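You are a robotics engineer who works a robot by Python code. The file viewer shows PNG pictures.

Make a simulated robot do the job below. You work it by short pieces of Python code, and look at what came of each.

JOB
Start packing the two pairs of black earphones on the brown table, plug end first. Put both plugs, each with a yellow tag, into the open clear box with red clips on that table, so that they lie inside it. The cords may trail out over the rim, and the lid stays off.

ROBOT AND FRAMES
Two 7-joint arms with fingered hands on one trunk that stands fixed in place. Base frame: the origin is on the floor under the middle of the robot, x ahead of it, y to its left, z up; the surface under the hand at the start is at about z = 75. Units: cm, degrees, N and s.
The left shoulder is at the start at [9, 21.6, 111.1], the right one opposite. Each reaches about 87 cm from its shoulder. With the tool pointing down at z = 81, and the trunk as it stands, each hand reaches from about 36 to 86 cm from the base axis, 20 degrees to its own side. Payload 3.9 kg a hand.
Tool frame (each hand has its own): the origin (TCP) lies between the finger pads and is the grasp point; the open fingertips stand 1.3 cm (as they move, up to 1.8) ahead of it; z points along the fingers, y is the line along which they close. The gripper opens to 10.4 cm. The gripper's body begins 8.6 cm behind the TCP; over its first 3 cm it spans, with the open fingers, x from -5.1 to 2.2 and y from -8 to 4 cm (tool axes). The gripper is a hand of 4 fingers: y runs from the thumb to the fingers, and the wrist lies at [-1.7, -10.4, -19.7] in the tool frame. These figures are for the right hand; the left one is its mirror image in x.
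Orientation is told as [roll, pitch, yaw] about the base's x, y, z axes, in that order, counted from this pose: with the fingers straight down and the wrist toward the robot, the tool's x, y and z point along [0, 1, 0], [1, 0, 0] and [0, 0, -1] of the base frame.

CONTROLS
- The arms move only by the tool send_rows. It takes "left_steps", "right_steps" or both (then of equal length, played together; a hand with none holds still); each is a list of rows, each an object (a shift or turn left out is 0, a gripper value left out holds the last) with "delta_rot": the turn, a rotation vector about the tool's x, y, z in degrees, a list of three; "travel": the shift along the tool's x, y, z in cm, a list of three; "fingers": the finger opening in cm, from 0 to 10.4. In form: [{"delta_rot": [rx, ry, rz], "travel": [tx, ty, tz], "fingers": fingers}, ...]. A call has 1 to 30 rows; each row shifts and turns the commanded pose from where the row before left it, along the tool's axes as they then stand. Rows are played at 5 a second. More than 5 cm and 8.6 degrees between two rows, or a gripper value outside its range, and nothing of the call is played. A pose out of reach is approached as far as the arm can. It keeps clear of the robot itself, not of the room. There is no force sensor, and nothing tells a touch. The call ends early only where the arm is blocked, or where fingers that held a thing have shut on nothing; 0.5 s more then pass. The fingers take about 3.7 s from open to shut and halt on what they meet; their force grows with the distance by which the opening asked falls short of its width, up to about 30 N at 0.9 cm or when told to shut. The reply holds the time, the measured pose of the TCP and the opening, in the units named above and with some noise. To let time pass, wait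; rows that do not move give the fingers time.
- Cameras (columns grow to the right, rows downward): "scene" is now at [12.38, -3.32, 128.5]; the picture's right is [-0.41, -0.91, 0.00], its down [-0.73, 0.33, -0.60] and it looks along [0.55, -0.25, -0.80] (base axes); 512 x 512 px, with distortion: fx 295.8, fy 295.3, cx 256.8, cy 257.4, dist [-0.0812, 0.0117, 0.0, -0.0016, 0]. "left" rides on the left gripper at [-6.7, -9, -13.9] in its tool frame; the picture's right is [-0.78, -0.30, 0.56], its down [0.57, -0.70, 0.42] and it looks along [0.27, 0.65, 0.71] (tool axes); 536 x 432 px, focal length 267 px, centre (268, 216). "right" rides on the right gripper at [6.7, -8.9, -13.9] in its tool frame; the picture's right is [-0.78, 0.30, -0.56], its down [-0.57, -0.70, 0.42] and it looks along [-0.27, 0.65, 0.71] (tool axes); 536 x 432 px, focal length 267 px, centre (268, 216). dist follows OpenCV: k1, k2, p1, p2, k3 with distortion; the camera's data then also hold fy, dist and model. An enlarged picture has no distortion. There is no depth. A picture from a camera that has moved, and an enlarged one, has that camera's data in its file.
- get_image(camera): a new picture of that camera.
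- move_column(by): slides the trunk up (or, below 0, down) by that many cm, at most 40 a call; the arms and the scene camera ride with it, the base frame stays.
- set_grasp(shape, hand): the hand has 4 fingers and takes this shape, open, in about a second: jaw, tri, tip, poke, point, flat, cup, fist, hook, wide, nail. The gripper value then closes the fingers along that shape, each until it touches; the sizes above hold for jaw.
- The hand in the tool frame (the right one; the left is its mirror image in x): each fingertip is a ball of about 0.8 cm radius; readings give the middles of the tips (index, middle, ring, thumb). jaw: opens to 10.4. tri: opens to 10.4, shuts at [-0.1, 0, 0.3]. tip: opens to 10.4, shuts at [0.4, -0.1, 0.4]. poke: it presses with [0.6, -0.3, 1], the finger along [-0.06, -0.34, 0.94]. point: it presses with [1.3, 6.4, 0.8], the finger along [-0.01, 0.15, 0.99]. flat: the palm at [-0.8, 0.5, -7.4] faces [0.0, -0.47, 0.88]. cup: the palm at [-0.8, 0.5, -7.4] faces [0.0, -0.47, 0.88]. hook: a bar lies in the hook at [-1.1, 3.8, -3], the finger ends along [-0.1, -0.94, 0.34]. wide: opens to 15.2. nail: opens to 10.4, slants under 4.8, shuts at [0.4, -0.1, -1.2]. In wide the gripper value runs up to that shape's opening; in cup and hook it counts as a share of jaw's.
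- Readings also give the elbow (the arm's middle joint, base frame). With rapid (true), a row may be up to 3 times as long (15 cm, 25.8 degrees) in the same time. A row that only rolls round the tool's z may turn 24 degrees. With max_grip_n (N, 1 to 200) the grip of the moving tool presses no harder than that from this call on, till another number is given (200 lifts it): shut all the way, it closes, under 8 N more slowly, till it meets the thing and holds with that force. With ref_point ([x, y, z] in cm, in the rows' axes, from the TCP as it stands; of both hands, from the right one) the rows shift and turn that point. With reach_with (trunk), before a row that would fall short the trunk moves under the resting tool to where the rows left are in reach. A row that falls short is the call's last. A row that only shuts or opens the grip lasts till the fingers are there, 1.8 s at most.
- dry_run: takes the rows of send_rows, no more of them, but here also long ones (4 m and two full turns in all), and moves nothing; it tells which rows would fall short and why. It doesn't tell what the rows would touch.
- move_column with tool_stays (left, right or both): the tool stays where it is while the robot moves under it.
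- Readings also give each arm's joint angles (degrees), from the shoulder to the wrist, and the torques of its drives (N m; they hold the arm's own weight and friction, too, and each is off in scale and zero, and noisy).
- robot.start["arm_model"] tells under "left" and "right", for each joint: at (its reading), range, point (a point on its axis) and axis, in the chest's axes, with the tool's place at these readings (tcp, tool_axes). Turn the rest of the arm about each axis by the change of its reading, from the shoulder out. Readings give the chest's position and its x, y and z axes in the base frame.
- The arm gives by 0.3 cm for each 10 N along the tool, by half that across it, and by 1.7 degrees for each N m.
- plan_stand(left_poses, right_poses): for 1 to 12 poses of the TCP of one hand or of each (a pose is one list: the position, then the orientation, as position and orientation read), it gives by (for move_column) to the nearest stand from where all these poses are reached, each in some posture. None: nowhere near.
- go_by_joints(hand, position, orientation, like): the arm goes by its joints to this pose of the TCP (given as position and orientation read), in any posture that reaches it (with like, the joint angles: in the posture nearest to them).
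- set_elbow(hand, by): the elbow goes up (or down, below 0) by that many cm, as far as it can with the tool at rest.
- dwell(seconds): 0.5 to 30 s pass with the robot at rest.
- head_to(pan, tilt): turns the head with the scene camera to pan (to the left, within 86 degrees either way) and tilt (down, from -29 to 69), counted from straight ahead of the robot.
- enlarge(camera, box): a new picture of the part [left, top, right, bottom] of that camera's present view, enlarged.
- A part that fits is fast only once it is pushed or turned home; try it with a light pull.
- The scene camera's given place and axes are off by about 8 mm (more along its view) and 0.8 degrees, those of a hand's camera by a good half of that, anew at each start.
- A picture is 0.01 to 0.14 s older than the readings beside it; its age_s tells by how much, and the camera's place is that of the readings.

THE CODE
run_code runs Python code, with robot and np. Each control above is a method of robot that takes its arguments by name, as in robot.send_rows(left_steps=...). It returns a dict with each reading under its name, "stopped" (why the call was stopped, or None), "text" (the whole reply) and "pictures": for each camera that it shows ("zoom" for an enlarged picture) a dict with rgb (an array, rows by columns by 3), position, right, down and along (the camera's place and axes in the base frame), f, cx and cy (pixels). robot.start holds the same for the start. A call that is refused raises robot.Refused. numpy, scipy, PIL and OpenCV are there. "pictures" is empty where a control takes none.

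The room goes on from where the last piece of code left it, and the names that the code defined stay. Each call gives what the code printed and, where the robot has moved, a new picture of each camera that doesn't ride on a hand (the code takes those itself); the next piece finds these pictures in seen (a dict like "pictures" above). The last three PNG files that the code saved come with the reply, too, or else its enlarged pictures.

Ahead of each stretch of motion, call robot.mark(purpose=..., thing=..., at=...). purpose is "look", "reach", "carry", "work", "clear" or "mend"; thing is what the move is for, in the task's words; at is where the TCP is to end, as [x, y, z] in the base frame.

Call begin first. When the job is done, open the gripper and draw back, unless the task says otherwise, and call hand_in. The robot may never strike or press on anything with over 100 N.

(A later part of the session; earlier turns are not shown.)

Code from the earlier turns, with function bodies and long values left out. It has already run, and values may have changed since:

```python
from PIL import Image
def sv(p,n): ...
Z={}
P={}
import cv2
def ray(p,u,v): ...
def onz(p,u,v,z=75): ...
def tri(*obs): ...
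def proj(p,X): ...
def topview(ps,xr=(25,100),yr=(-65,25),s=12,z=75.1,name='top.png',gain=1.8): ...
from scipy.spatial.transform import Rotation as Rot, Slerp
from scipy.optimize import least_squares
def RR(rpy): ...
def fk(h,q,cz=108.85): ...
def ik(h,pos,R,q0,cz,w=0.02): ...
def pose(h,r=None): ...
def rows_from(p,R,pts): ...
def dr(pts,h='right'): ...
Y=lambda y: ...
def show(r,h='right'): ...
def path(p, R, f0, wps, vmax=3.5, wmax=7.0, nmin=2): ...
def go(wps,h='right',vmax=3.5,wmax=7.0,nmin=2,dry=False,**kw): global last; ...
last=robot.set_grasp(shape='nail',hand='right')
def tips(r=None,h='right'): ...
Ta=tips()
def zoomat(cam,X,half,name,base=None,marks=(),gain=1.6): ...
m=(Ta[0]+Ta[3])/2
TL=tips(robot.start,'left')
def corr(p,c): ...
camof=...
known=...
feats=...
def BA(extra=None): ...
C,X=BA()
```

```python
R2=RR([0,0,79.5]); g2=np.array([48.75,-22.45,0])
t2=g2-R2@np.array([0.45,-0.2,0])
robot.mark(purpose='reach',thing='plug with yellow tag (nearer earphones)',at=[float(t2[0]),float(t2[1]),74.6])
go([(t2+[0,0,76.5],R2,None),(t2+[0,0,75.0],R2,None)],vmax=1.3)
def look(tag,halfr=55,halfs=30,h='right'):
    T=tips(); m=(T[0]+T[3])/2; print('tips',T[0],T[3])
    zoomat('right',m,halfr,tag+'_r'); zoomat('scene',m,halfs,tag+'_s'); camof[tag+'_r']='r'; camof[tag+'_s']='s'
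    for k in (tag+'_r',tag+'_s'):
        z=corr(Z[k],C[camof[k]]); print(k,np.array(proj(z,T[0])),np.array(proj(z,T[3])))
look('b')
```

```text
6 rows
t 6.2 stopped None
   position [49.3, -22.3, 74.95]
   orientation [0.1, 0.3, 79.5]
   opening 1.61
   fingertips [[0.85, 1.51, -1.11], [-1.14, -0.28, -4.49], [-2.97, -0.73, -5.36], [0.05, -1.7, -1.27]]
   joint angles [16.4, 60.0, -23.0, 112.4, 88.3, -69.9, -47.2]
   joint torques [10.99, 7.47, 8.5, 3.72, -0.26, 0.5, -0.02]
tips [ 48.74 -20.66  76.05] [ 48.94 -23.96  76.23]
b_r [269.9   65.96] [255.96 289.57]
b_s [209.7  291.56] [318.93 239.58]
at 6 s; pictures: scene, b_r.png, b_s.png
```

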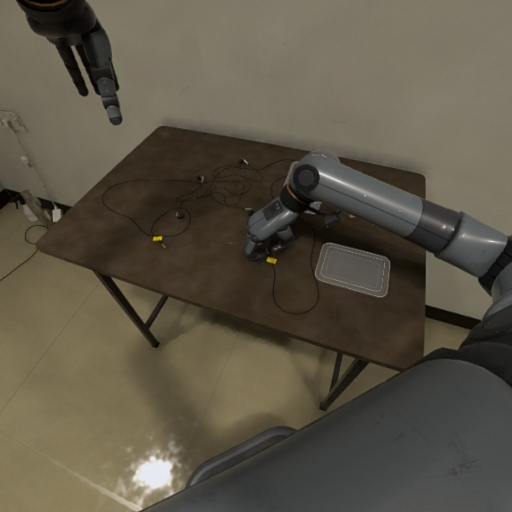

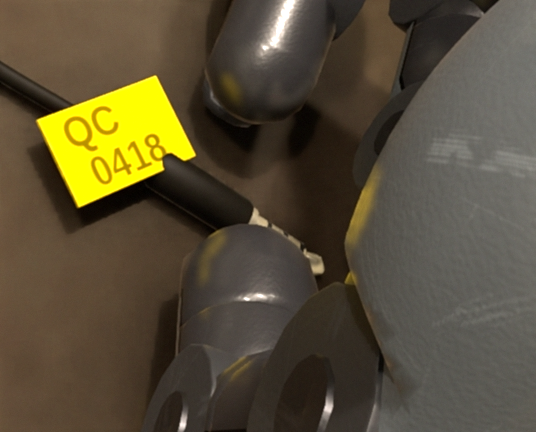

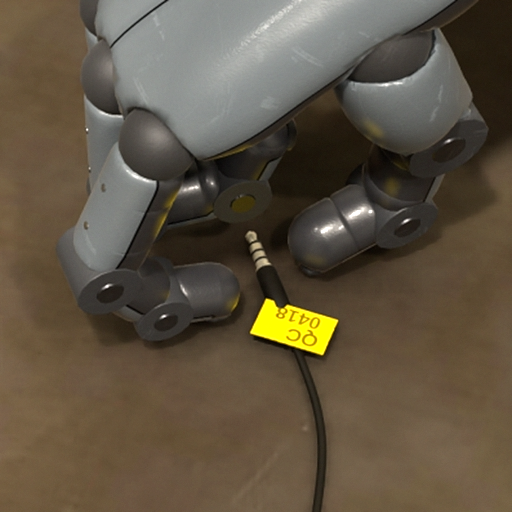

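```python
def step(d,f=None,n=1,h='right',**kw):
    global last
    p,R=pose(h); row={'travel':[float(x) for x in R.T@np.array(d,float)/n]}
    if f is not None: row['fingers']=f
    last=robot.send_rows(**{h+'_steps':[row]*n},**kw); show(last,h); return last
step([-0.03,-0.1,-0.3]); print(tips()[[0,3]])
last=robot.send_rows(right_steps=[{'fingers':0}],max_grip_n=5); show(last)
look('c')
```

```text
t 6.7 stopped None
   position [49.26, -22.4, 74.65]
   orientation [0.1, 0.3, 79.5]
   opening 1.61
   fingertips [[0.85, 1.51, -1.11], [-1.14, -0.28, -4.49], [-2.97, -0.73, -5.36], [0.05, -1.7, -1.27]]
   joint angles [16.2, 60.0, -23.0, 112.2, 88.3, -69.8, -47.5]
   joint torques [11.1, 7.4, 8.17, 3.89, -0.24, 0.37, -0.03]
[[ 48.7  -20.76  75.75]
 [ 48.9  -24.06  75.93]]
t 8.2 stopped None
   position [49.25, -22.38, 74.69]
   orientation [0.0, 0.3, 79.5]
   opening 0.07
   fingertips [[0.76, 0.55, -1.21], [-1.13, -0.24, -5.12], [-2.96, -0.68, -5.94], [0.0, -1.08, -1.29]]
   joint angles [16.3, 60.0, -23.0, 112.2, 88.3, -69.8, -47.5]
   joint torques [10.94, 7.69, 7.95, 3.64, -0.24, 0.3, -0.02]
tips [ 48.6  -21.69  75.9 ] [ 49.05 -23.44  75.99]
c_r [256.55 108.79] [269.69 236.02]
c_s [239.24 285.71] [290.81 249.27]
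at 8 s; pictures: scene, c_r.png, c_s.png
```

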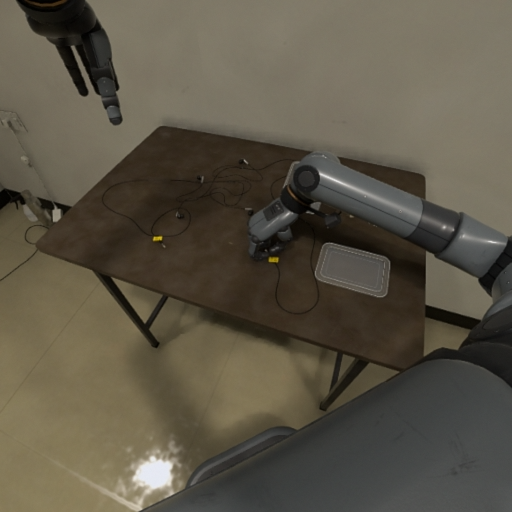

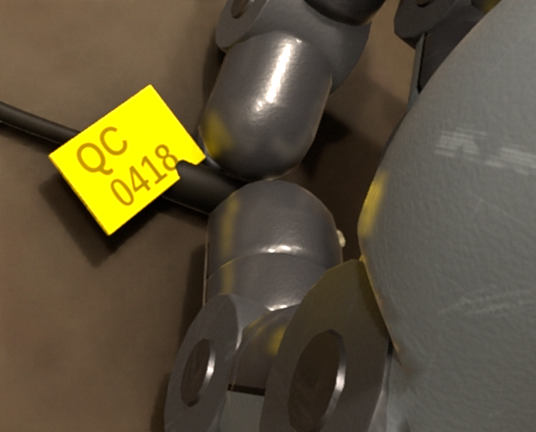

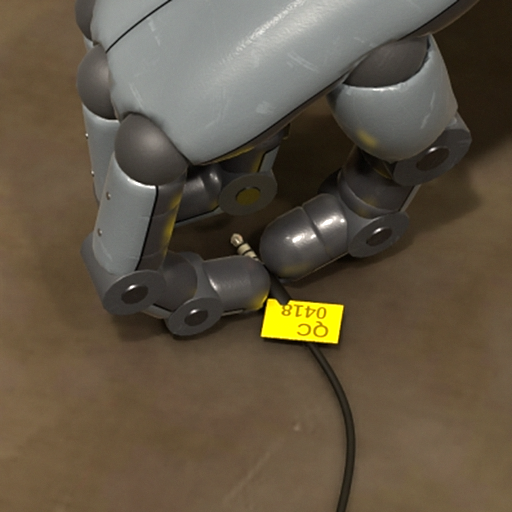

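```python
robot.mark(purpose='carry',thing='plug with yellow tag (nearer earphones)',at=[63.5,-41.0,77.0])
step([0,0,3.2],n=4)
look('d')
```

```text
t 9.4 stopped None
   position [49.12, -22.31, 77.89]
   orientation [0.0, 0.3, 79.5]
   opening 0.04
   fingertips [[0.76, 0.55, -1.21], [-1.08, -0.26, -5.56], [-3.02, -0.51, -6.12], [0.0, -1.08, -1.29]]
   joint angles [17.0, 62.0, -20.3, 114.8, 90.7, -72.0, -45.0]
   joint torques [11.59, 7.35, 8.16, 3.18, -0.12, 0.28, -0.04]
tips [ 48.47 -21.62  79.1 ] [ 48.92 -23.37  79.19]
d_r [259.91 107.85] [273.43 235.86]
d_s [239.51 281.12] [293.11 243.94]
at 9 s; pictures: scene, d_r.png, d_s.png
```

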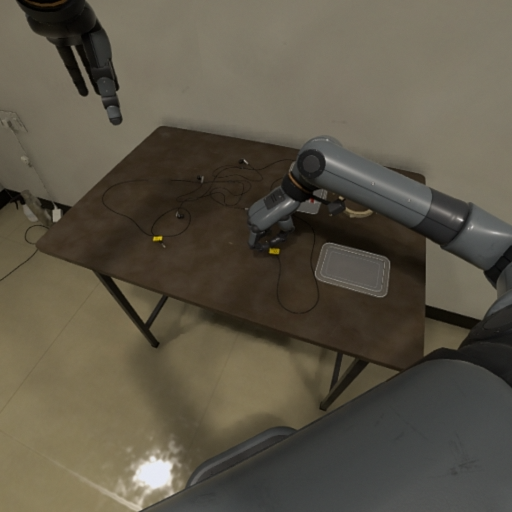

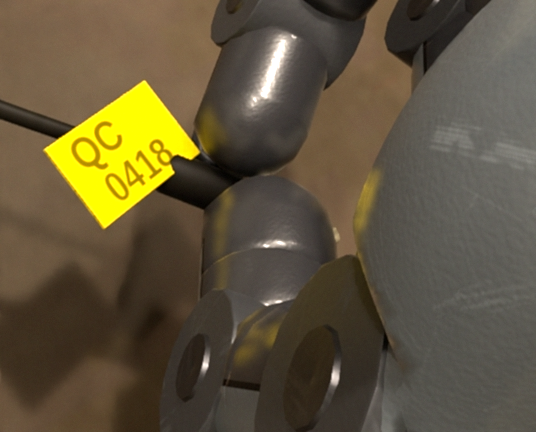

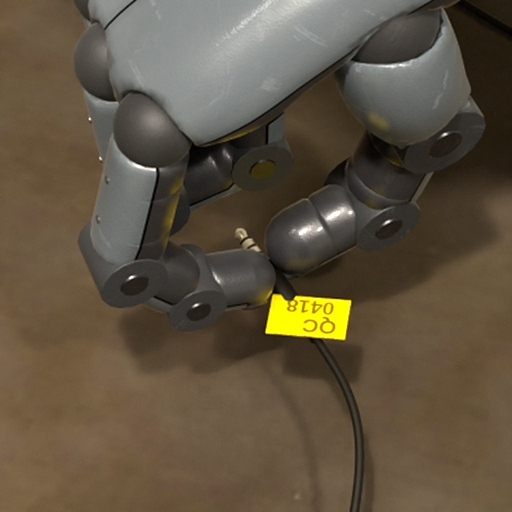

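```python
cz=lambda k: corr(Z[k],C[camof[k]])
p,R=pose('right')
def ontool(k,u,v,x):
    o,d=ray(cz(k),u,v); o=R.T@(o-p); d=R.T@d; return o+d*(x-o[0])/d[0]
for n,u,v,x in [('iDIP',197,312,1.8),('iPIP',121,285,2.0),('iMCP',142,120,1.3),('tIP',393,227,1.0),('tMCP',451,149,1.2),('mDIP',264,168,-0.2)]: print(n,ontool('d_s',u,v,x))
for n,a,b in [('ta',(272,294),(199,152)),('tb',(351,300),(103,228)),('tc',(345,339),(45,149)),('td',(265,334),(144,80)),('tip',(239,231),(339,235))]:
    Xp,e=tri((cz('d_s'),*a),(cz('d_r'),*b)); print(n,R.T@(Xp-p),e)
bc=(X['fL']+X['fR']+X['nL']+X['nR'])/4; bu=(X['fL']+X['fR']-X['nL']-X['nR']); bu[2]=0; bu/=np.linalg.norm(bu); bv=np.array([-bu[1],bu[0],0]); bc[2]=0
print(bc,np.degrees(np.arctan2(bu[1],bu[0])))
def boxview(k,z,s=25,L=11,Wd=8):
    a=np.arange(-L,L,1/s); b=np.arange(Wd,-Wd,-1/s); A,B=np.meshgrid(a,b)
    W=bc+A[...,None]*bu+B[...,None]*bv+[0,0,z]; u,v=proj(cz(k),W)
    im=cv2.remap(Z[k]['rgb'],u.astype(np.float32),v.astype(np.float32),cv2.INTER_LINEAR); im=np.clip(im*1.4,0,255).astype(np.uint8)
    for i in range(-L,L+1):
        for j in range(-Wd,Wd+1): cv2.circle(im,(int((i+L)*s),int((Wd-j)*s)),2 if (i%5==0 and j%5==0) else 0,(0,255,255),-1)
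    return im
Image.fromarray(np.vstack([np.hstack([boxview('box',z),boxview('Rb',z)]) for z in (80.7,75.2)])).save('bv.png')
zoomat('scene',p+[0,0,6],55,'hand_s')
```

```text
iDIP [ 1.8   1.94 -1.66]
iPIP [ 2.    3.87 -3.58]
iMCP [ 1.3   3.04 -8.41]
tIP [ 1.   -3.37 -2.37]
tMCP [ 1.2  -4.63 -5.1 ]
mDIP [-0.2  -0.32 -4.19]
ta [ 1.1  -0.24 -0.75] [0.06, 0.06]
tb [ 1.96 -2.07 -0.94] [0.06, 0.06]
tc [ 3.04 -1.58 -0.87] [0.04, 0.04]
td [ 2.2   0.26 -0.66] [0.03, 0.03]
tip [-1.31 -0.01 -0.64] [0.01, 0.01]
[ 62.95 -40.54   0.  ] -40.845209317779926
at 9 s; pictures: bv.png, hand_s.png
```

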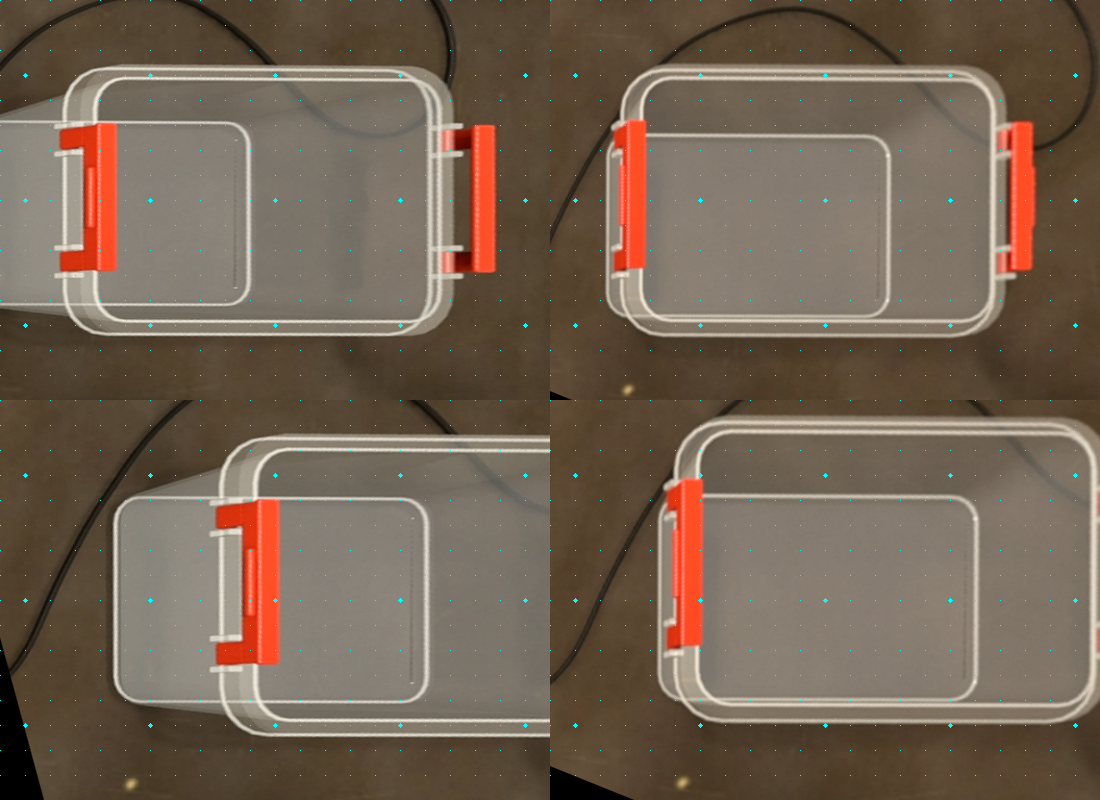

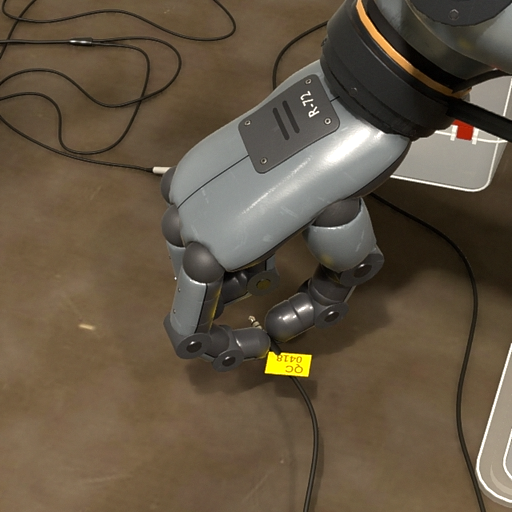

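```python
bc0=bc-0.25*bu
def handpts(op):
    o=op
    ch=[[((.76,.55+.9*o,-1.2),.8),((.9,1.94+.8*o,-1.66),1.1),((1.0,3.87+.5*o,-3.58),1.35),((1.2,3.04,-8.4),1.2)],
        [((0,-1.08-.7*o,-1.3),.85),((0,-3.37-.6*o,-2.37),1.2),((0,-4.63-.4*o,-5.1),1.55),((0,-3.6,-9),1.8)],
        [((-1.1,-.26,-5.5),.8),((-1.1,-.3,-4.0),1.1),((-1.1,2.6,-3.6),1.35),((-1.1,3.2,-8.4),1.2)],
        [((-3,-.5,-6),.8),((-3.1,-.3,-4.4),1.1),((-3.3,2.5,-4.0),1.35),((-3.6,3.0,-8.6),1.3)]]
    out=[]
    for c in ch:
        for (a,ra_),(b,rb) in zip(c[:-1],c[1:]):
            out+= [(*a,ra_),(*b,rb)]+[(*(np.array(a)*(1-t)+np.array(b)*t),min(ra_,rb,1.0)) for t in (.25,.5,.75)]
    return np.array(out)
def wallpts():
    W=[]
    for z in np.linspace(75.2,80.6,19):
        t=(z-75.2)/5.4; a=6.2+.65*t; b=4.05+.8*t; r=1.1
        for u in np.linspace(-a+r,a-r,40): W+=[(u,b,z),(u,-b,z)]
        for v in np.linspace(-b+r,b-r,30): W+=[(a,v,z),(-a,v,z)]
        for th in np.linspace(0,np.pi/2,6):
            for s1 in (1,-1):
                for s2 in (1,-1): W.append((s1*(a-r+r*np.cos(th)),s2*(b-r+r*np.sin(th)),z))
    for v in np.linspace(-3,3,20): W+=[(7.3,v,81.6),(-7.3,v,81.6)]
    W=np.array(W); return bc0+W[:,:1]*bu+W[:,1:2]*bv+W[:,2:]*np.array([0,0,1])
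from scipy.spatial import cKDTree
WT=cKDTree(wallpts()); HP=np.vstack([handpts(0),handpts(1)])
def clear(pos,R): return np.min(WT.query(pos+HP[:,:3]@R.T)[0]-HP[:,3])
for z in (75.5,76,76.5):
    for yaw in (-41,-30,-20,-10,0):
        best=max((clear(bc0+u*bu+v*bv+[0,0,z],RR(Y(yaw))),u,v) for u in np.arange(-1,2,.2) for v in np.arange(-1,1.6,.2))
        print(z,yaw,np.array(best))
```

```text
75.5 -41 [0.53 0.4  1.4 ]
75.5 -30 [0.75 0.4  0.4 ]
75.5 -20 [ 0.63  0.6  -0.  ]
75.5 -10 [ 0.36 -0.4  -0.2 ]
75.5 0 [-0.19 -0.   -0.2 ]
76 -41 [0.59 0.4  1.  ]
76 -30 [0.82 0.4  0.4 ]
76 -20 [ 0.71  0.6  -0.  ]
76 -10 [ 0.44  0.2  -0.2 ]
76 0 [-0.09 -0.6  -0.2 ]
76.5 -41 [0.71 0.2  1.  ]
76.5 -30 [0.92 0.4  0.4 ]
76.5 -20 [ 0.77  0.4  -0.  ]
76.5 -10 [ 0.57  1.   -0.4 ]
76.5 0 [ 0.01 -0.6  -0.2 ]
at 9 s; pictures: none, as the robot has not moved
```

```python
B=lambda u,v,z: bc0+u*bu+v*bv+np.array([0,0,z])
Rb=RR(Y(-22)); tb=B(.6,.1,75.7)
robot.mark(purpose='carry',thing='plug with yellow tag (nearer earphones)',at=[float(x) for x in tb])
wps=[(np.array([52.5,-25,83.0]),RR(Y(50)),None),(B(-7.5,2.5,84.5),RR(Y(5)),None),(B(.6,.1,83.0),Rb,None)]
go(wps,dry=True)
go(wps)
zoomat('scene',B(-5,0,80),75,'e_s'); camof['e_s']='s'
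P['e']=robot.get_image(camera='right')['pictures']['right']; sv(P['e'],'e.png')
```

```text
17 rows
every row is in reach
right fingertips at the last pose, as now bent (base frame): [[64.2, -40.3, 84.1], [62.8, -41.8, 88.4], [61.8, -43.5, 89.0], [62.4, -40.4, 84.2]]
17 rows
t 13.2 stopped None
   position [63.4, -40.77, 82.82]
   orientation [0.3, 0.2, -22.1]
   opening 0.03
   fingertips [[0.76, 0.55, -1.21], [-1.08, -0.26, -5.56], [-3.02, -0.51, -6.12], [0.0, -1.08, -1.29]]
   joint angles [23.8, 59.1, -20.9, 99.0, 36.5, -73.2, 49.8]
   joint torques [14.01, 9.01, 8.94, 3.61, -1.14, 0.42, 0.01]
at 13 s; pictures: scene, e_s.png, e.png
```

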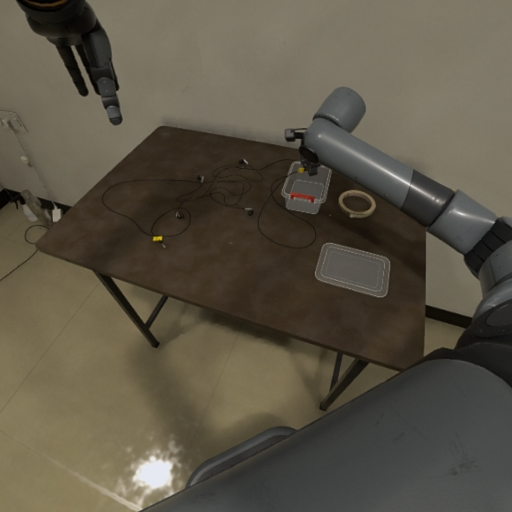

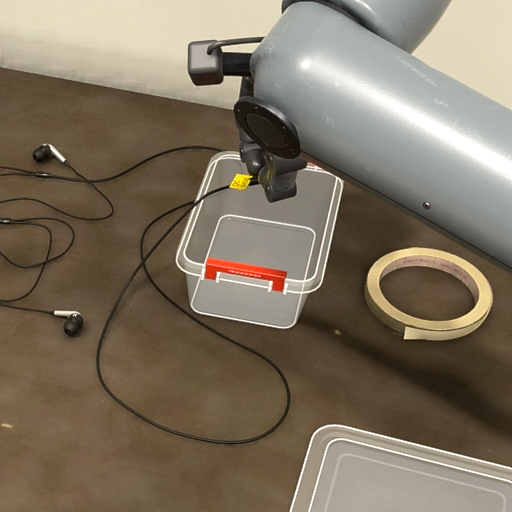

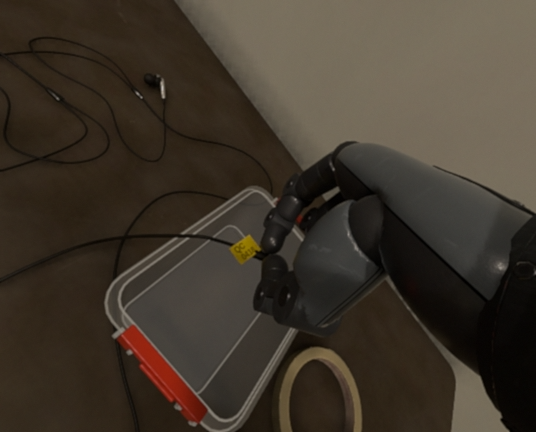

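```python
def overlay(p,c,name,sc=2):
    q=corr(p,C[c]); im=cv2.resize(np.clip(p['rgb']*1.5,0,255).astype(np.uint8),None,fx=sc,fy=sc,interpolation=cv2.INTER_CUBIC)
    W=wallpts(); W=W[(W[:,2]<75.21)|(W[:,2]>80.59)]
    for w in W:
        u,v=proj(q,w); cv2.circle(im,(int(u*sc),int(v*sc)),1,(0,255,0),-1)
    Image.fromarray(im).save(name)
overlay(P['e'],'r','eo.png')
```

```text
at 13 s; pictures: eo.png
```

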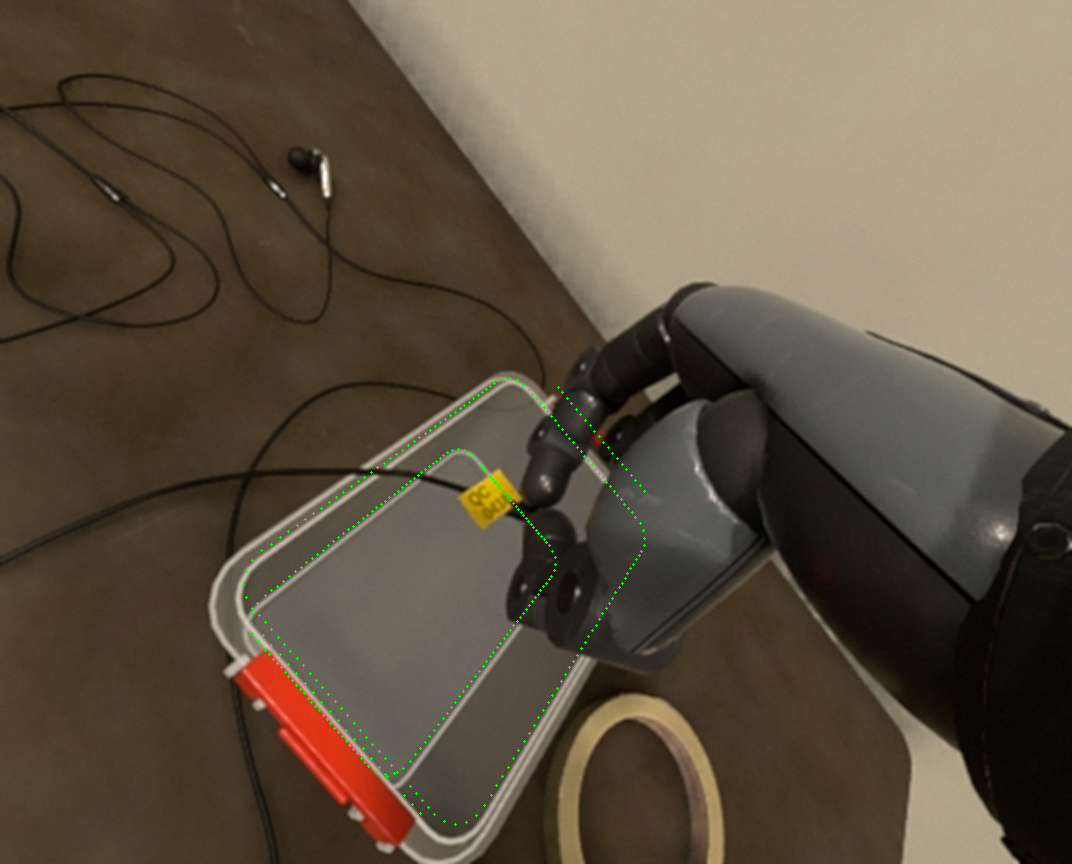

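```python
go([(B(.55,-.05,78.0),Rb,None)],vmax=1.4)
def look2(tag,c=None,half=40):
    zoomat('scene',B(-1,1,79) if c is None else c,half,tag+'_s'); camof[tag+'_s']='s'
    P[tag]=robot.get_image(camera='right')['pictures']['right']
    Image.fromarray(cv2.resize(np.clip(P[tag]['rgb']*1.6,0,255).astype(np.uint8),None,fx=1.5,fy=1.5,interpolation=cv2.INTER_CUBIC)).save(tag+'.png')
look2('f')
```

```text
6 rows
t 14.7 stopped None
   position [63.12, -40.86, 77.99]
   orientation [0.3, 0.2, -22.1]
   opening 0.03
   fingertips [[0.76, 0.55, -1.21], [-1.08, -0.26, -5.56], [-3.02, -0.51, -6.12], [0.0, -1.08, -1.29]]
   joint angles [21.1, 57.5, -23.9, 96.4, 33.1, -67.6, 51.4]
   joint torques [13.25, 9.15, 8.68, 4.0, -1.29, 0.45, 0.02]
at 15 s; pictures: scene, f_s.png, f.png
```

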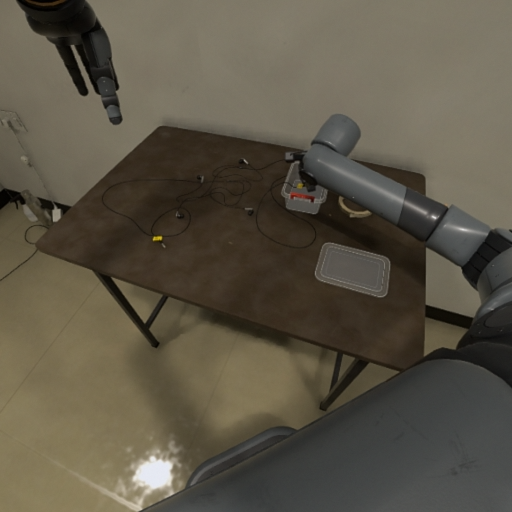

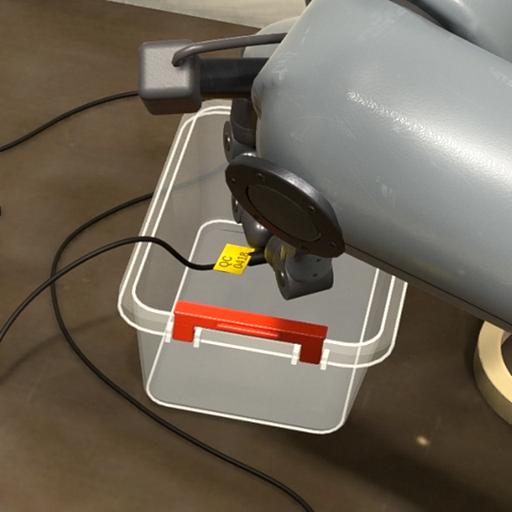

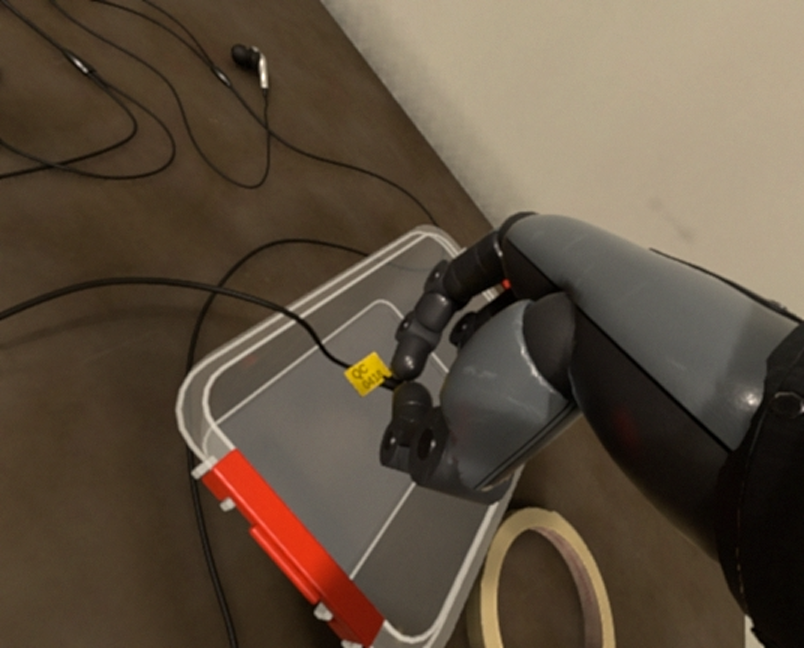

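```python
go([(B(.5,-.05,75.3),Rb,None)],vmax=1.0)
look2('g'); overlay(P['g'],'r','g.png')
```

```text
5 rows
t 16.0 stopped None
   position [63.15, -40.72, 75.31]
   orientation [-0.2, -0.2, -21.9]
   opening 0.03
   fingertips [[0.76, 0.55, -1.21], [-1.08, -0.26, -5.56], [-3.02, -0.51, -6.12], [0.0, -1.08, -1.29]]
   joint angles [20.2, 55.5, -25.7, 94.2, 29.8, -64.8, 52.2]
   joint torques [12.71, 9.21, 8.34, 4.01, -1.23, 0.49, 0.0]
at 16 s; pictures: scene, g_s.png, g.png
```

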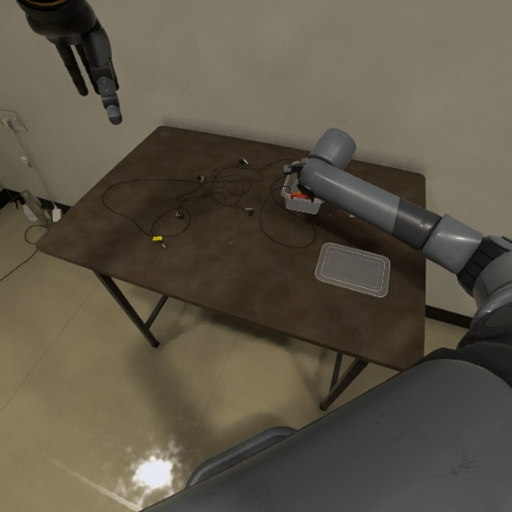

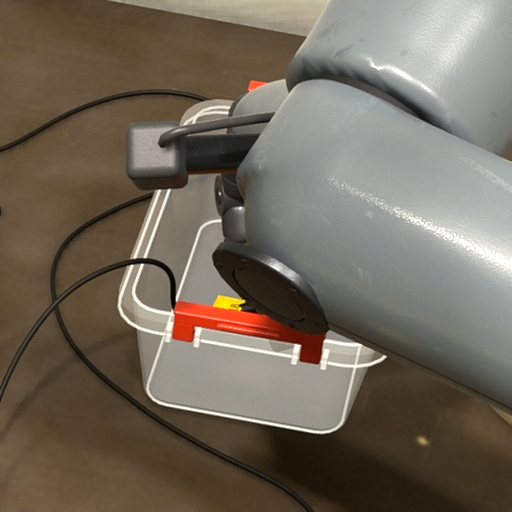

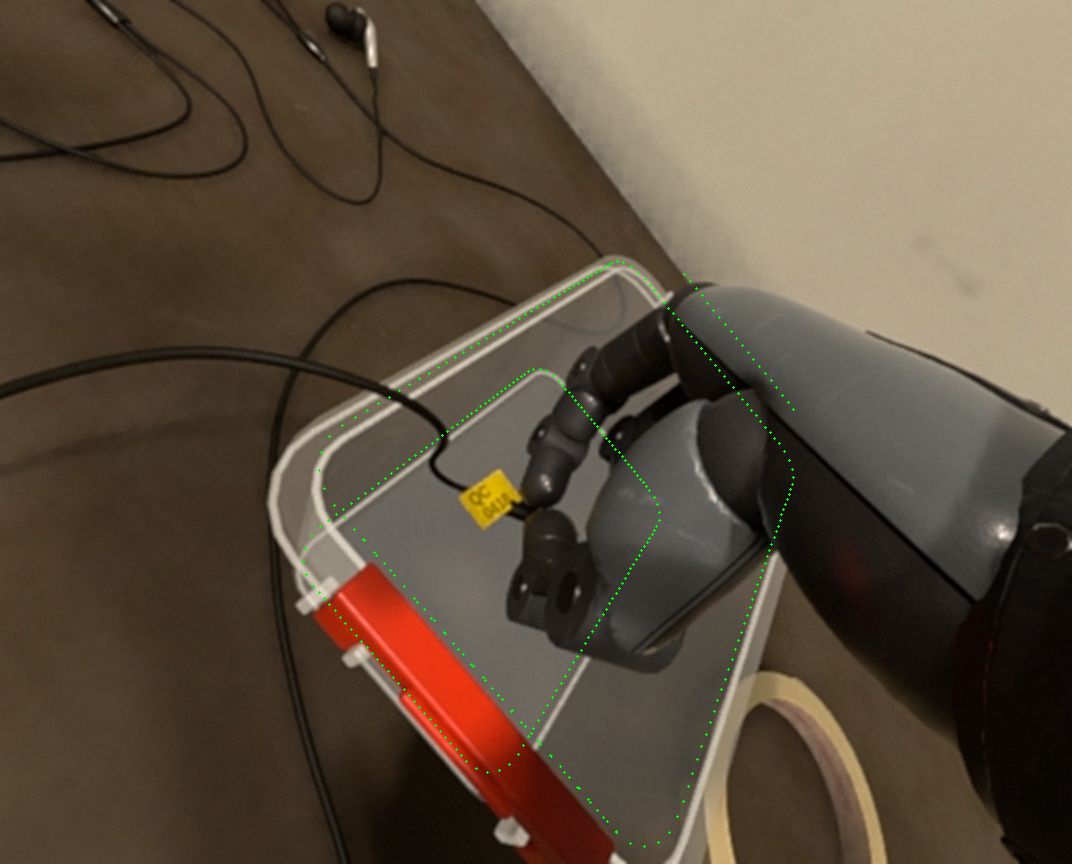

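```python
robot.mark(purpose='clear',thing='plug with yellow tag (nearer earphones)',at=[float(x) for x in B(.5,0,84)])
last=robot.send_rows(right_steps=[{'fingers':1.6}]); show(last)
look2('h')
```

```text
t 17.4 stopped None
   position [63.14, -40.72, 75.34]
   orientation [-0.2, -0.3, -21.9]
   opening 1.62
   fingertips [[0.93, 1.5, -1.25], [-1.11, -0.26, -4.74], [-2.98, -0.74, -5.53], [0.11, -1.67, -1.29]]
   joint angles [20.2, 55.5, -25.7, 94.3, 29.8, -64.8, 52.3]
   joint torques [13.46, 9.5, 8.42, 4.12, -1.18, 0.41, 0.0]
at 17 s; pictures: scene, h_s.png, h.png
```

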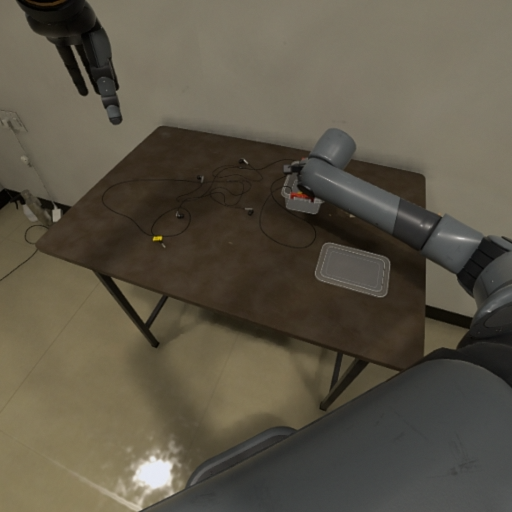

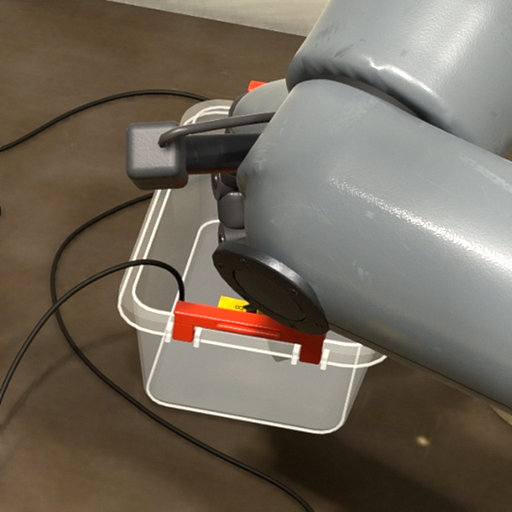

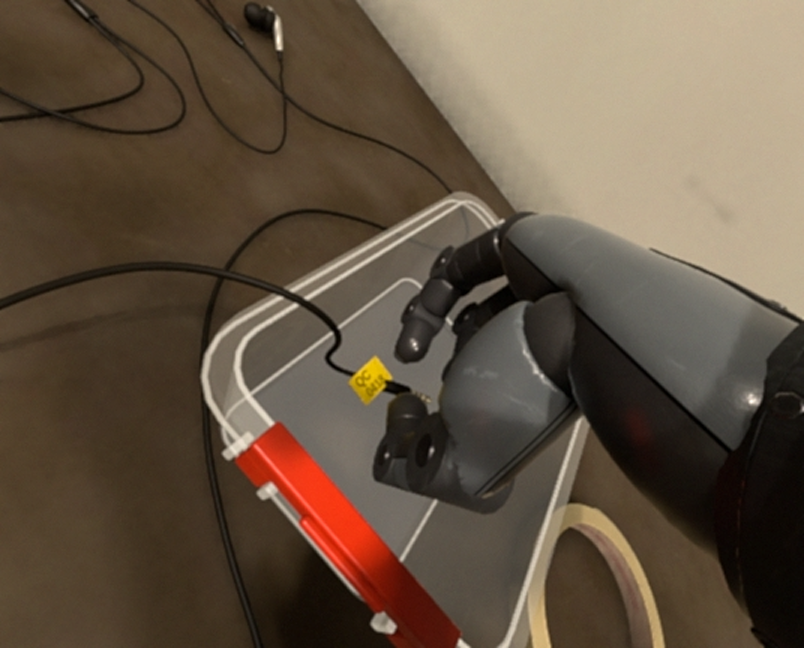

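```python
zoomat('left',np.array([63.5,-2,75.2]),45,'L1b'); camof['L1b']='l'
zoomat('scene',np.array([63.5,-2,75.2]),35,'p1b'); camof['p1b']='s'
topview([cz('L1b')],xr=(59,69),yr=(-7,4),s=60,z=75.25,name='t1l.png')
topview([cz('p1b')],xr=(59,69),yr=(-7,4),s=60,z=75.25,name='t1s.png')
for k,pts in (('L1',[(305,294),(269,257),(214,203)]),('p1',[(299,313),(276,285),(242,247)])):
    print(k,[onz(cz(k),*q,z) for q,z in zip(pts,(75.33,75.33,75.53))])
R1=RR(Y(-75)); g1=np.array([63.2,-1.17,0]); t1=g1-R1@np.array([0.45,-0.15,0]); print(t1)
im=np.array(Image.open('t1l.png'))
for q,r_ in [((.85,1.5),.8),((.05,-1.7),.8),((.9,2.75),1.0),((0,-4),1.0)]:
    w=t1+R1@np.array([*q,0]); cv2.circle(im,(int((4-w[1])*60),int((69-w[0])*60)),int(r_*60),(0,255,0),1)
Image.fromarray(im).save('t1l.png')
print(robot.dry_run(left_steps=rows_from(*pose('left'),[(np.array([56,20,114.]),RR(Y(0)))]))['text'])
```

```text
L1 [array([61.37, -1.68, 75.33]), array([62.7 , -1.31, 75.33]), array([64.73, -0.7 , 75.53])]
p1 [array([61.21, -1.68, 75.33]), array([62.72, -1.29, 75.33]), array([64.67, -0.67, 75.53])]
[62.8  -1.43  0.  ]
every row is in reach
left fingertips at the last pose, as now bent (base frame): [[61.7, 18.8, 113.7], [61.8, 21.1, 113.6], [61.8, 23.5, 114.0], [49.8, 20.0, 113.9]]
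at 17 s; pictures: scene, p1b.png, t1s.png, t1l.png
```

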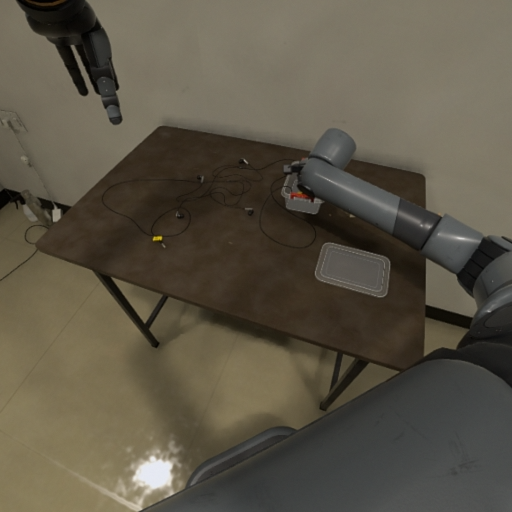

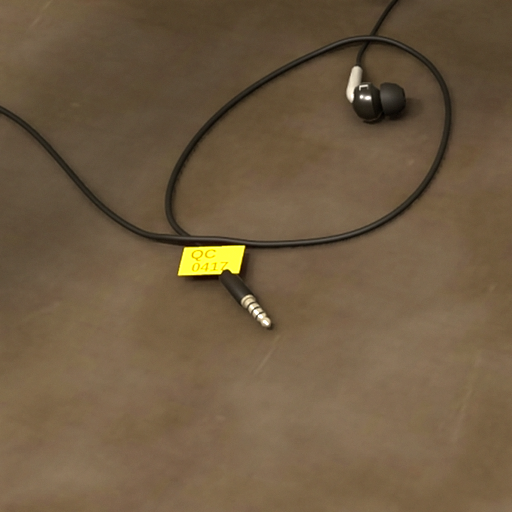

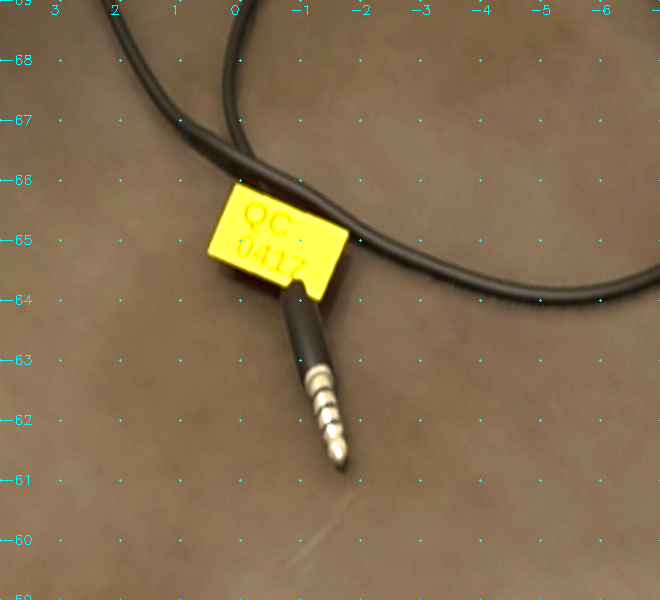

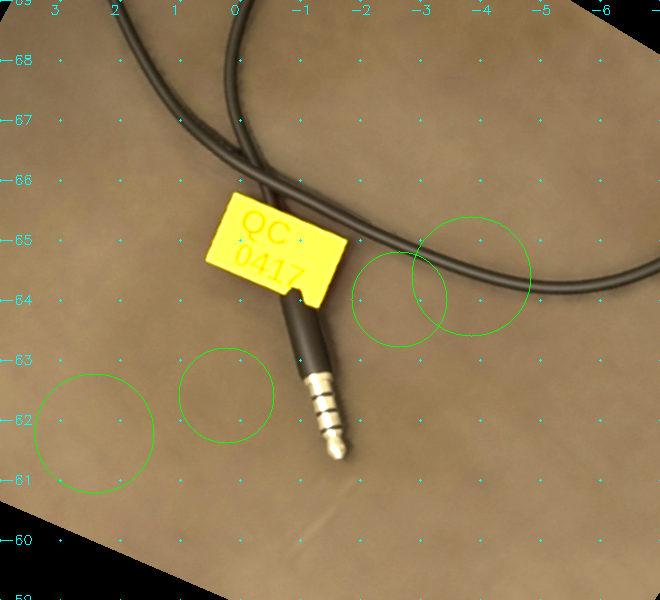

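```python
p,R=pose('right')
wps=[(p+[0,0,3.5],R,None),(p+[0,0,7.0],R,None),(np.array([63,-33.5,85.5]),RR(Y(-29)),None),(np.array([62.8,-9,82.5]),RR(Y(-67)),None),(t1+[0,0,78.0],R1,None)]
rr=path(p,R,1.6,wps,vmax=3.2)
pl,Rl=pose('left'); n=14; tt=np.linspace(0,1,n+1)[1:]; ss=3*tt**2-2*tt**3
ll=rows_from(pl,Rl,[(pl+(np.array([56,20,114.])-pl)*s,Rl) for s in ss]); ll+=[{'travel':[0,0,0]}]*(len(rr)-n)
d=robot.dry_run(right_steps=rr,left_steps=ll); print(len(rr),d['text'])
if d['text'].startswith('every row'):
    robot.mark(purpose='reach',thing='plug with yellow tag (second earphones)',at=[float(t1[0]),float(t1[1]),74.65])
    last=robot.send_rows(right_steps=rr,left_steps=ll); show(last); print(last['left_position'],last['right_elbow'],last['chest position'])
    look('i',halfr=75,halfs=35)
    zoomat('scene',B(-1,1,79),40,'ib'); camof['ib']='s'
```

```text
18 every row is in reach
left fingertips at the last pose, as now bent (base frame): [[61.8, 18.8, 113.7], [61.9, 21.1, 113.6], [61.9, 23.5, 114.0], [49.9, 20.0, 113.9]]
right fingertips at the last pose, as now bent (base frame): [[63.9, -2.6, 79.2], [61.5, -1.4, 82.7], [59.6, -1.5, 83.5], [62.3, 0.2, 79.3]]
t 21.4 stopped None
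   position [62.69, -1.28, 77.96]
   orientation [-0.3, -0.1, -74.7]
   opening 1.63
   fingertips [[0.93, 1.5, -1.25], [-1.05, -0.34, -4.57], [-3.04, -0.71, -5.42], [0.11, -1.67, -1.29]]
   joint angles [69.4, 10.1, -69.9, 62.6, 43.5, -111.5, 134.8]
   joint torques [17.79, 2.58, 6.89, 2.22, -1.33, -0.5, -0.08]
[55.85, 20.17, 113.99] [35.47, -18.74, 99.55] [0.15, 0.04, 108.84]
tips [63.99 -2.48 79.21] [62.36  0.36 79.25]
i_r [271.25 105.06] [257.56 270.93]
i_s [300.29 246.78] [223.05 308.78]
at 21 s; pictures: scene, i_r.png, i_s.png, ib.png
```

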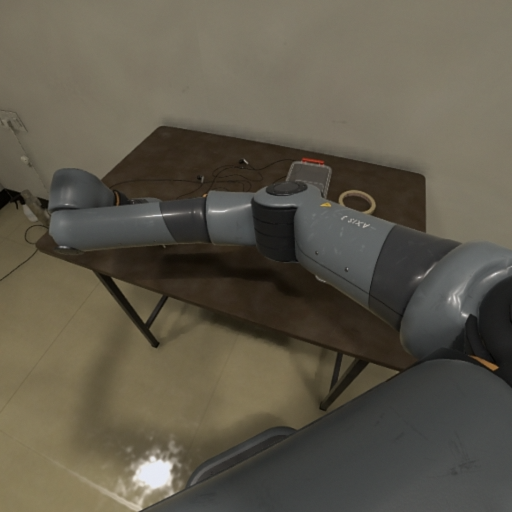

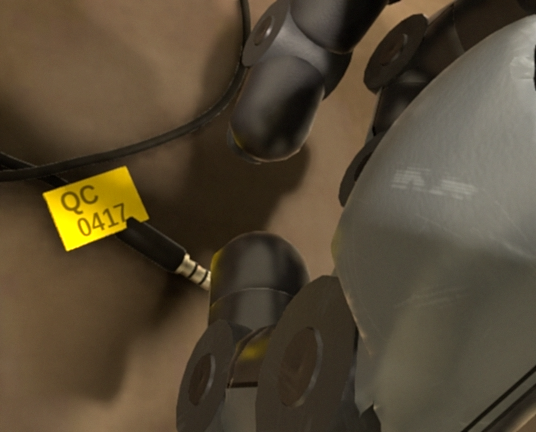

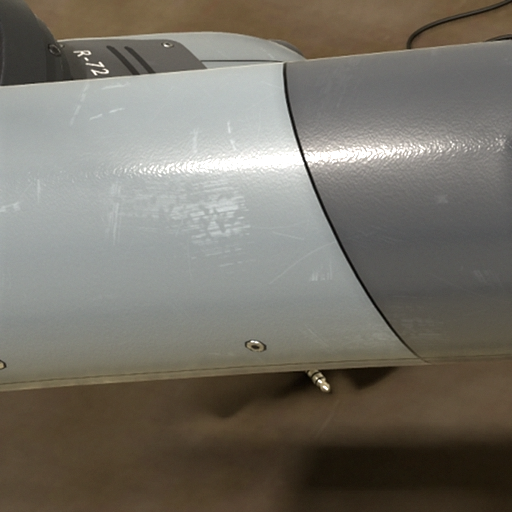

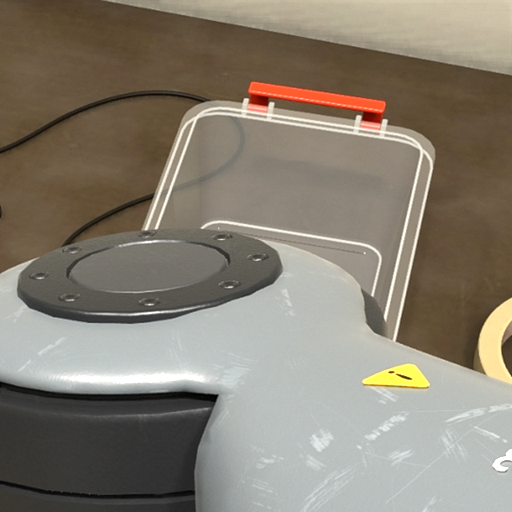

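```python
print('col',onz(cz('i_r'),181,264,75.35))
for q in [(43,194),(126,166),(149,218),(66,251)]: print('tag',onz(cz('i_r'),*q,75.56))
print('prev col',onz(cz('b_r'),246,222,75.35))
for q in [(196,156),(79,208),(37,120),(156,75)]: print('prev tag',onz(cz('b_r'),*q,75.56))
for n,q in dict(t1a=(43,194),t1b=(126,166),t1c=(149,218),t1d=(66,251),p1col=(181,264)).items(): feats[n]=[o for o in feats[n] if o[0]!='i_r']+[('i_r',*q)]
for n,q in dict(t2a=(196,156),t2b=(79,208),t2c=(37,120),t2d=(156,75)).items(): feats[n]=[o for o in feats[n] if o[0]!='b_r']+[('b_r',*q)]
C2,X2=BA()
P['il']=robot.get_image(camera='left')['pictures']['left']; sv(P['il'],'il.png')
P['ir']=robot.get_image(camera='right')['pictures']['right']; sv(P['ir'],'ir.png')
zoomat('right',B(0,0,77),60,'irb')
```

```text
col [62.54 -1.22 75.35]
tag [65.57  0.11 75.56]
tag [64.79 -1.74 75.56]
tag [63.72 -1.28 75.56]
tag [64.49  0.59 75.56]
prev col [ 49.17 -22.64  75.35]
prev tag [ 48.13 -22.17  75.56]
prev tag [ 46.69 -23.54  75.56]
prev tag [ 45.87 -22.67  75.56]
prev tag [ 47.31 -21.29  75.56]
rms 0.4855473203683655 max 2.2375830196029547 5
{'s': array([ 0.22,  0.18,  0.26,  0.23, -0.34,  1.12]), 'l': array([-0.09, -0.33, -0.2 , -0.02,  0.24, -0.06]), 'r': array([ 0.12,  0.49, -0.39, -0.08, -0.13,  0.18])}
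p1tip [61.31 -1.63 75.2 ] [0.1  0.08 0.22]
p1col [62.59 -1.25 75.38] [0.05 0.06 0.09]
t1a [65.6   0.07 75.54] [0.06 0.06 0.11]
t1b [64.82 -1.8  75.52] [0.05 0.06 0.11]
t1c [63.72 -1.31 75.53] [0.05 0.06 0.1 ]
t1d [64.51  0.54 75.5 ] [0.05 0.06 0.11]
p2tip [ 50.58 -22.72  75.39] [0.08 0.06 0.15]
p2col [ 49.23 -22.5   75.38] [0.06 0.05 0.1 ]
t2a [ 48.22 -22.01  75.47] [0.07 0.06 0.13]
t2b [ 46.73 -23.42  75.5 ] [0.06 0.06 0.14]
t2c [ 45.92 -22.54  75.5 ] [0.06 0.06 0.13]
t2d [ 47.37 -21.15  75.5 ] [0.06 0.06 0.12]
crumb [ 53.86 -42.39  75.  ] [0.15 0.12 0.28]
fL [ 70.54 -43.34  81.38] [0.21 0.12 0.19]
fR [ 66.83 -47.66  81.37] [0.2  0.13 0.21]
nL [ 59.06 -33.41  81.48] [0.13 0.07 0.17]
nR [ 55.33 -37.71  81.52] [0.12 0.08 0.18]
stem [ 64.88 -23.55  75.42] [0.11 0.06 0.13]
cross [ 70.99 -25.34  75.11] [0.15 0.07 0.15]
at 21 s; pictures: il.png, ir.png, irb.png
```

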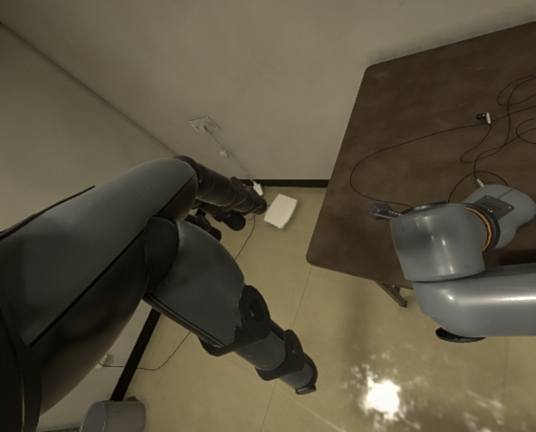

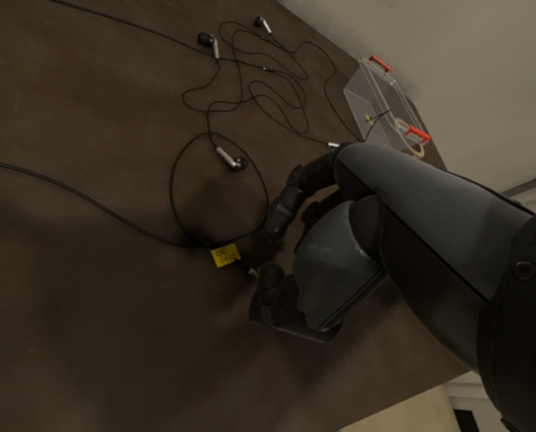

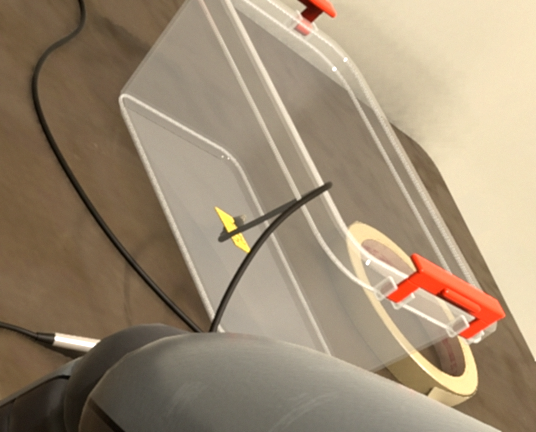

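```python
C,X=C2,X2
t1=np.array([62.6,-1.42,0])
robot.mark(purpose='reach',thing='plug with yellow tag (second earphones)',at=[62.6,-1.42,74.65])
go([(t1+[0,0,76.2],R1,None),(t1+[0,0,74.7],R1,None)],vmax=1.0)
def lookr(tag,half=55):
    T=tips(); m=(T[0]+T[3])/2; print('tips',T[0],T[3]); zoomat('right',m,half,tag+'_r',gain=2.0); camof[tag+'_r']='r'
lookr('j')
```

```text
6 rows
t 22.9 stopped None
   position [62.69, -1.68, 74.57]
   orientation [-0.1, 0.4, -75.2]
   opening 1.63
   fingertips [[0.93, 1.5, -1.25], [-1.05, -0.34, -4.57], [-3.04, -0.71, -5.42], [0.11, -1.67, -1.29]]
   joint angles [71.2, 10.9, -77.8, 61.2, 50.4, -105.6, 138.8]
   joint torques [18.05, 1.98, 6.49, 1.47, -1.26, -0.51, -0.03]
tips [63.98 -2.9  75.81] [62.37 -0.05 75.87]
at 23 s; pictures: scene, j_r.png
```

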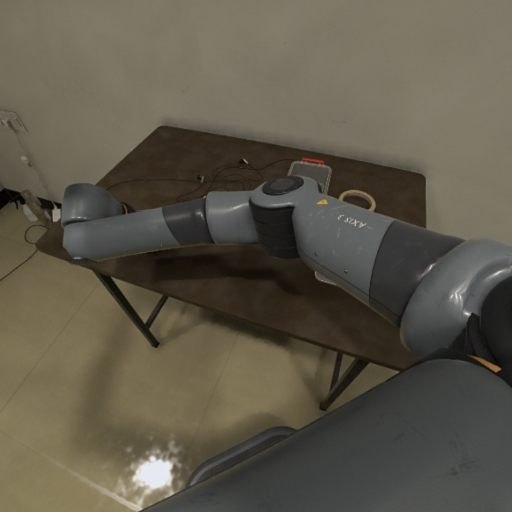

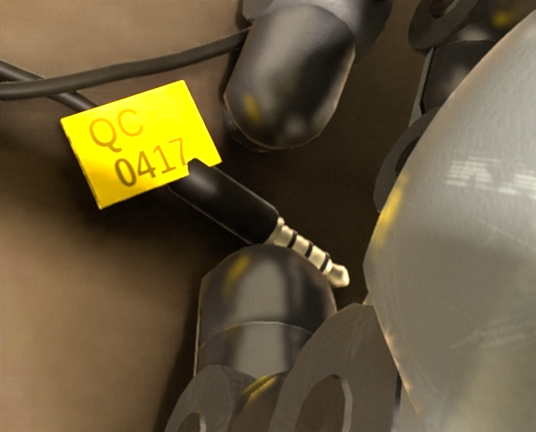

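```python
p,R=pose('right'); c=R.T@(onz(cz('j_r'),272,232,75.36)-p); print('collar in tool',c)
if abs(c[0])<0.3 and abs(c[1]+0.25)<0.4:
    last=robot.send_rows(right_steps=[{'fingers':0}],max_grip_n=5); show(last)
    lookr('k')
```

```text
collar in tool [-0.09 -0.44 -0.79]
t 24.4 stopped None
   position [62.5, -1.59, 74.68]
   orientation [-0.1, 0.4, -75.2]
   opening 0.11
   fingertips [[0.79, 0.61, -1.21], [-1.11, -0.34, -5.19], [-2.97, -0.62, -5.8], [0.1, -1.08, -1.39]]
   joint angles [71.2, 10.9, -77.7, 61.3, 50.3, -105.6, 138.8]
   joint torques [18.53, 2.16, 6.31, 1.61, -1.02, -0.51, -0.02]
tips [63.42 -1.99 75.88] [62.33 -0.53 76.08]
at 24 s; pictures: scene, k_r.png
```

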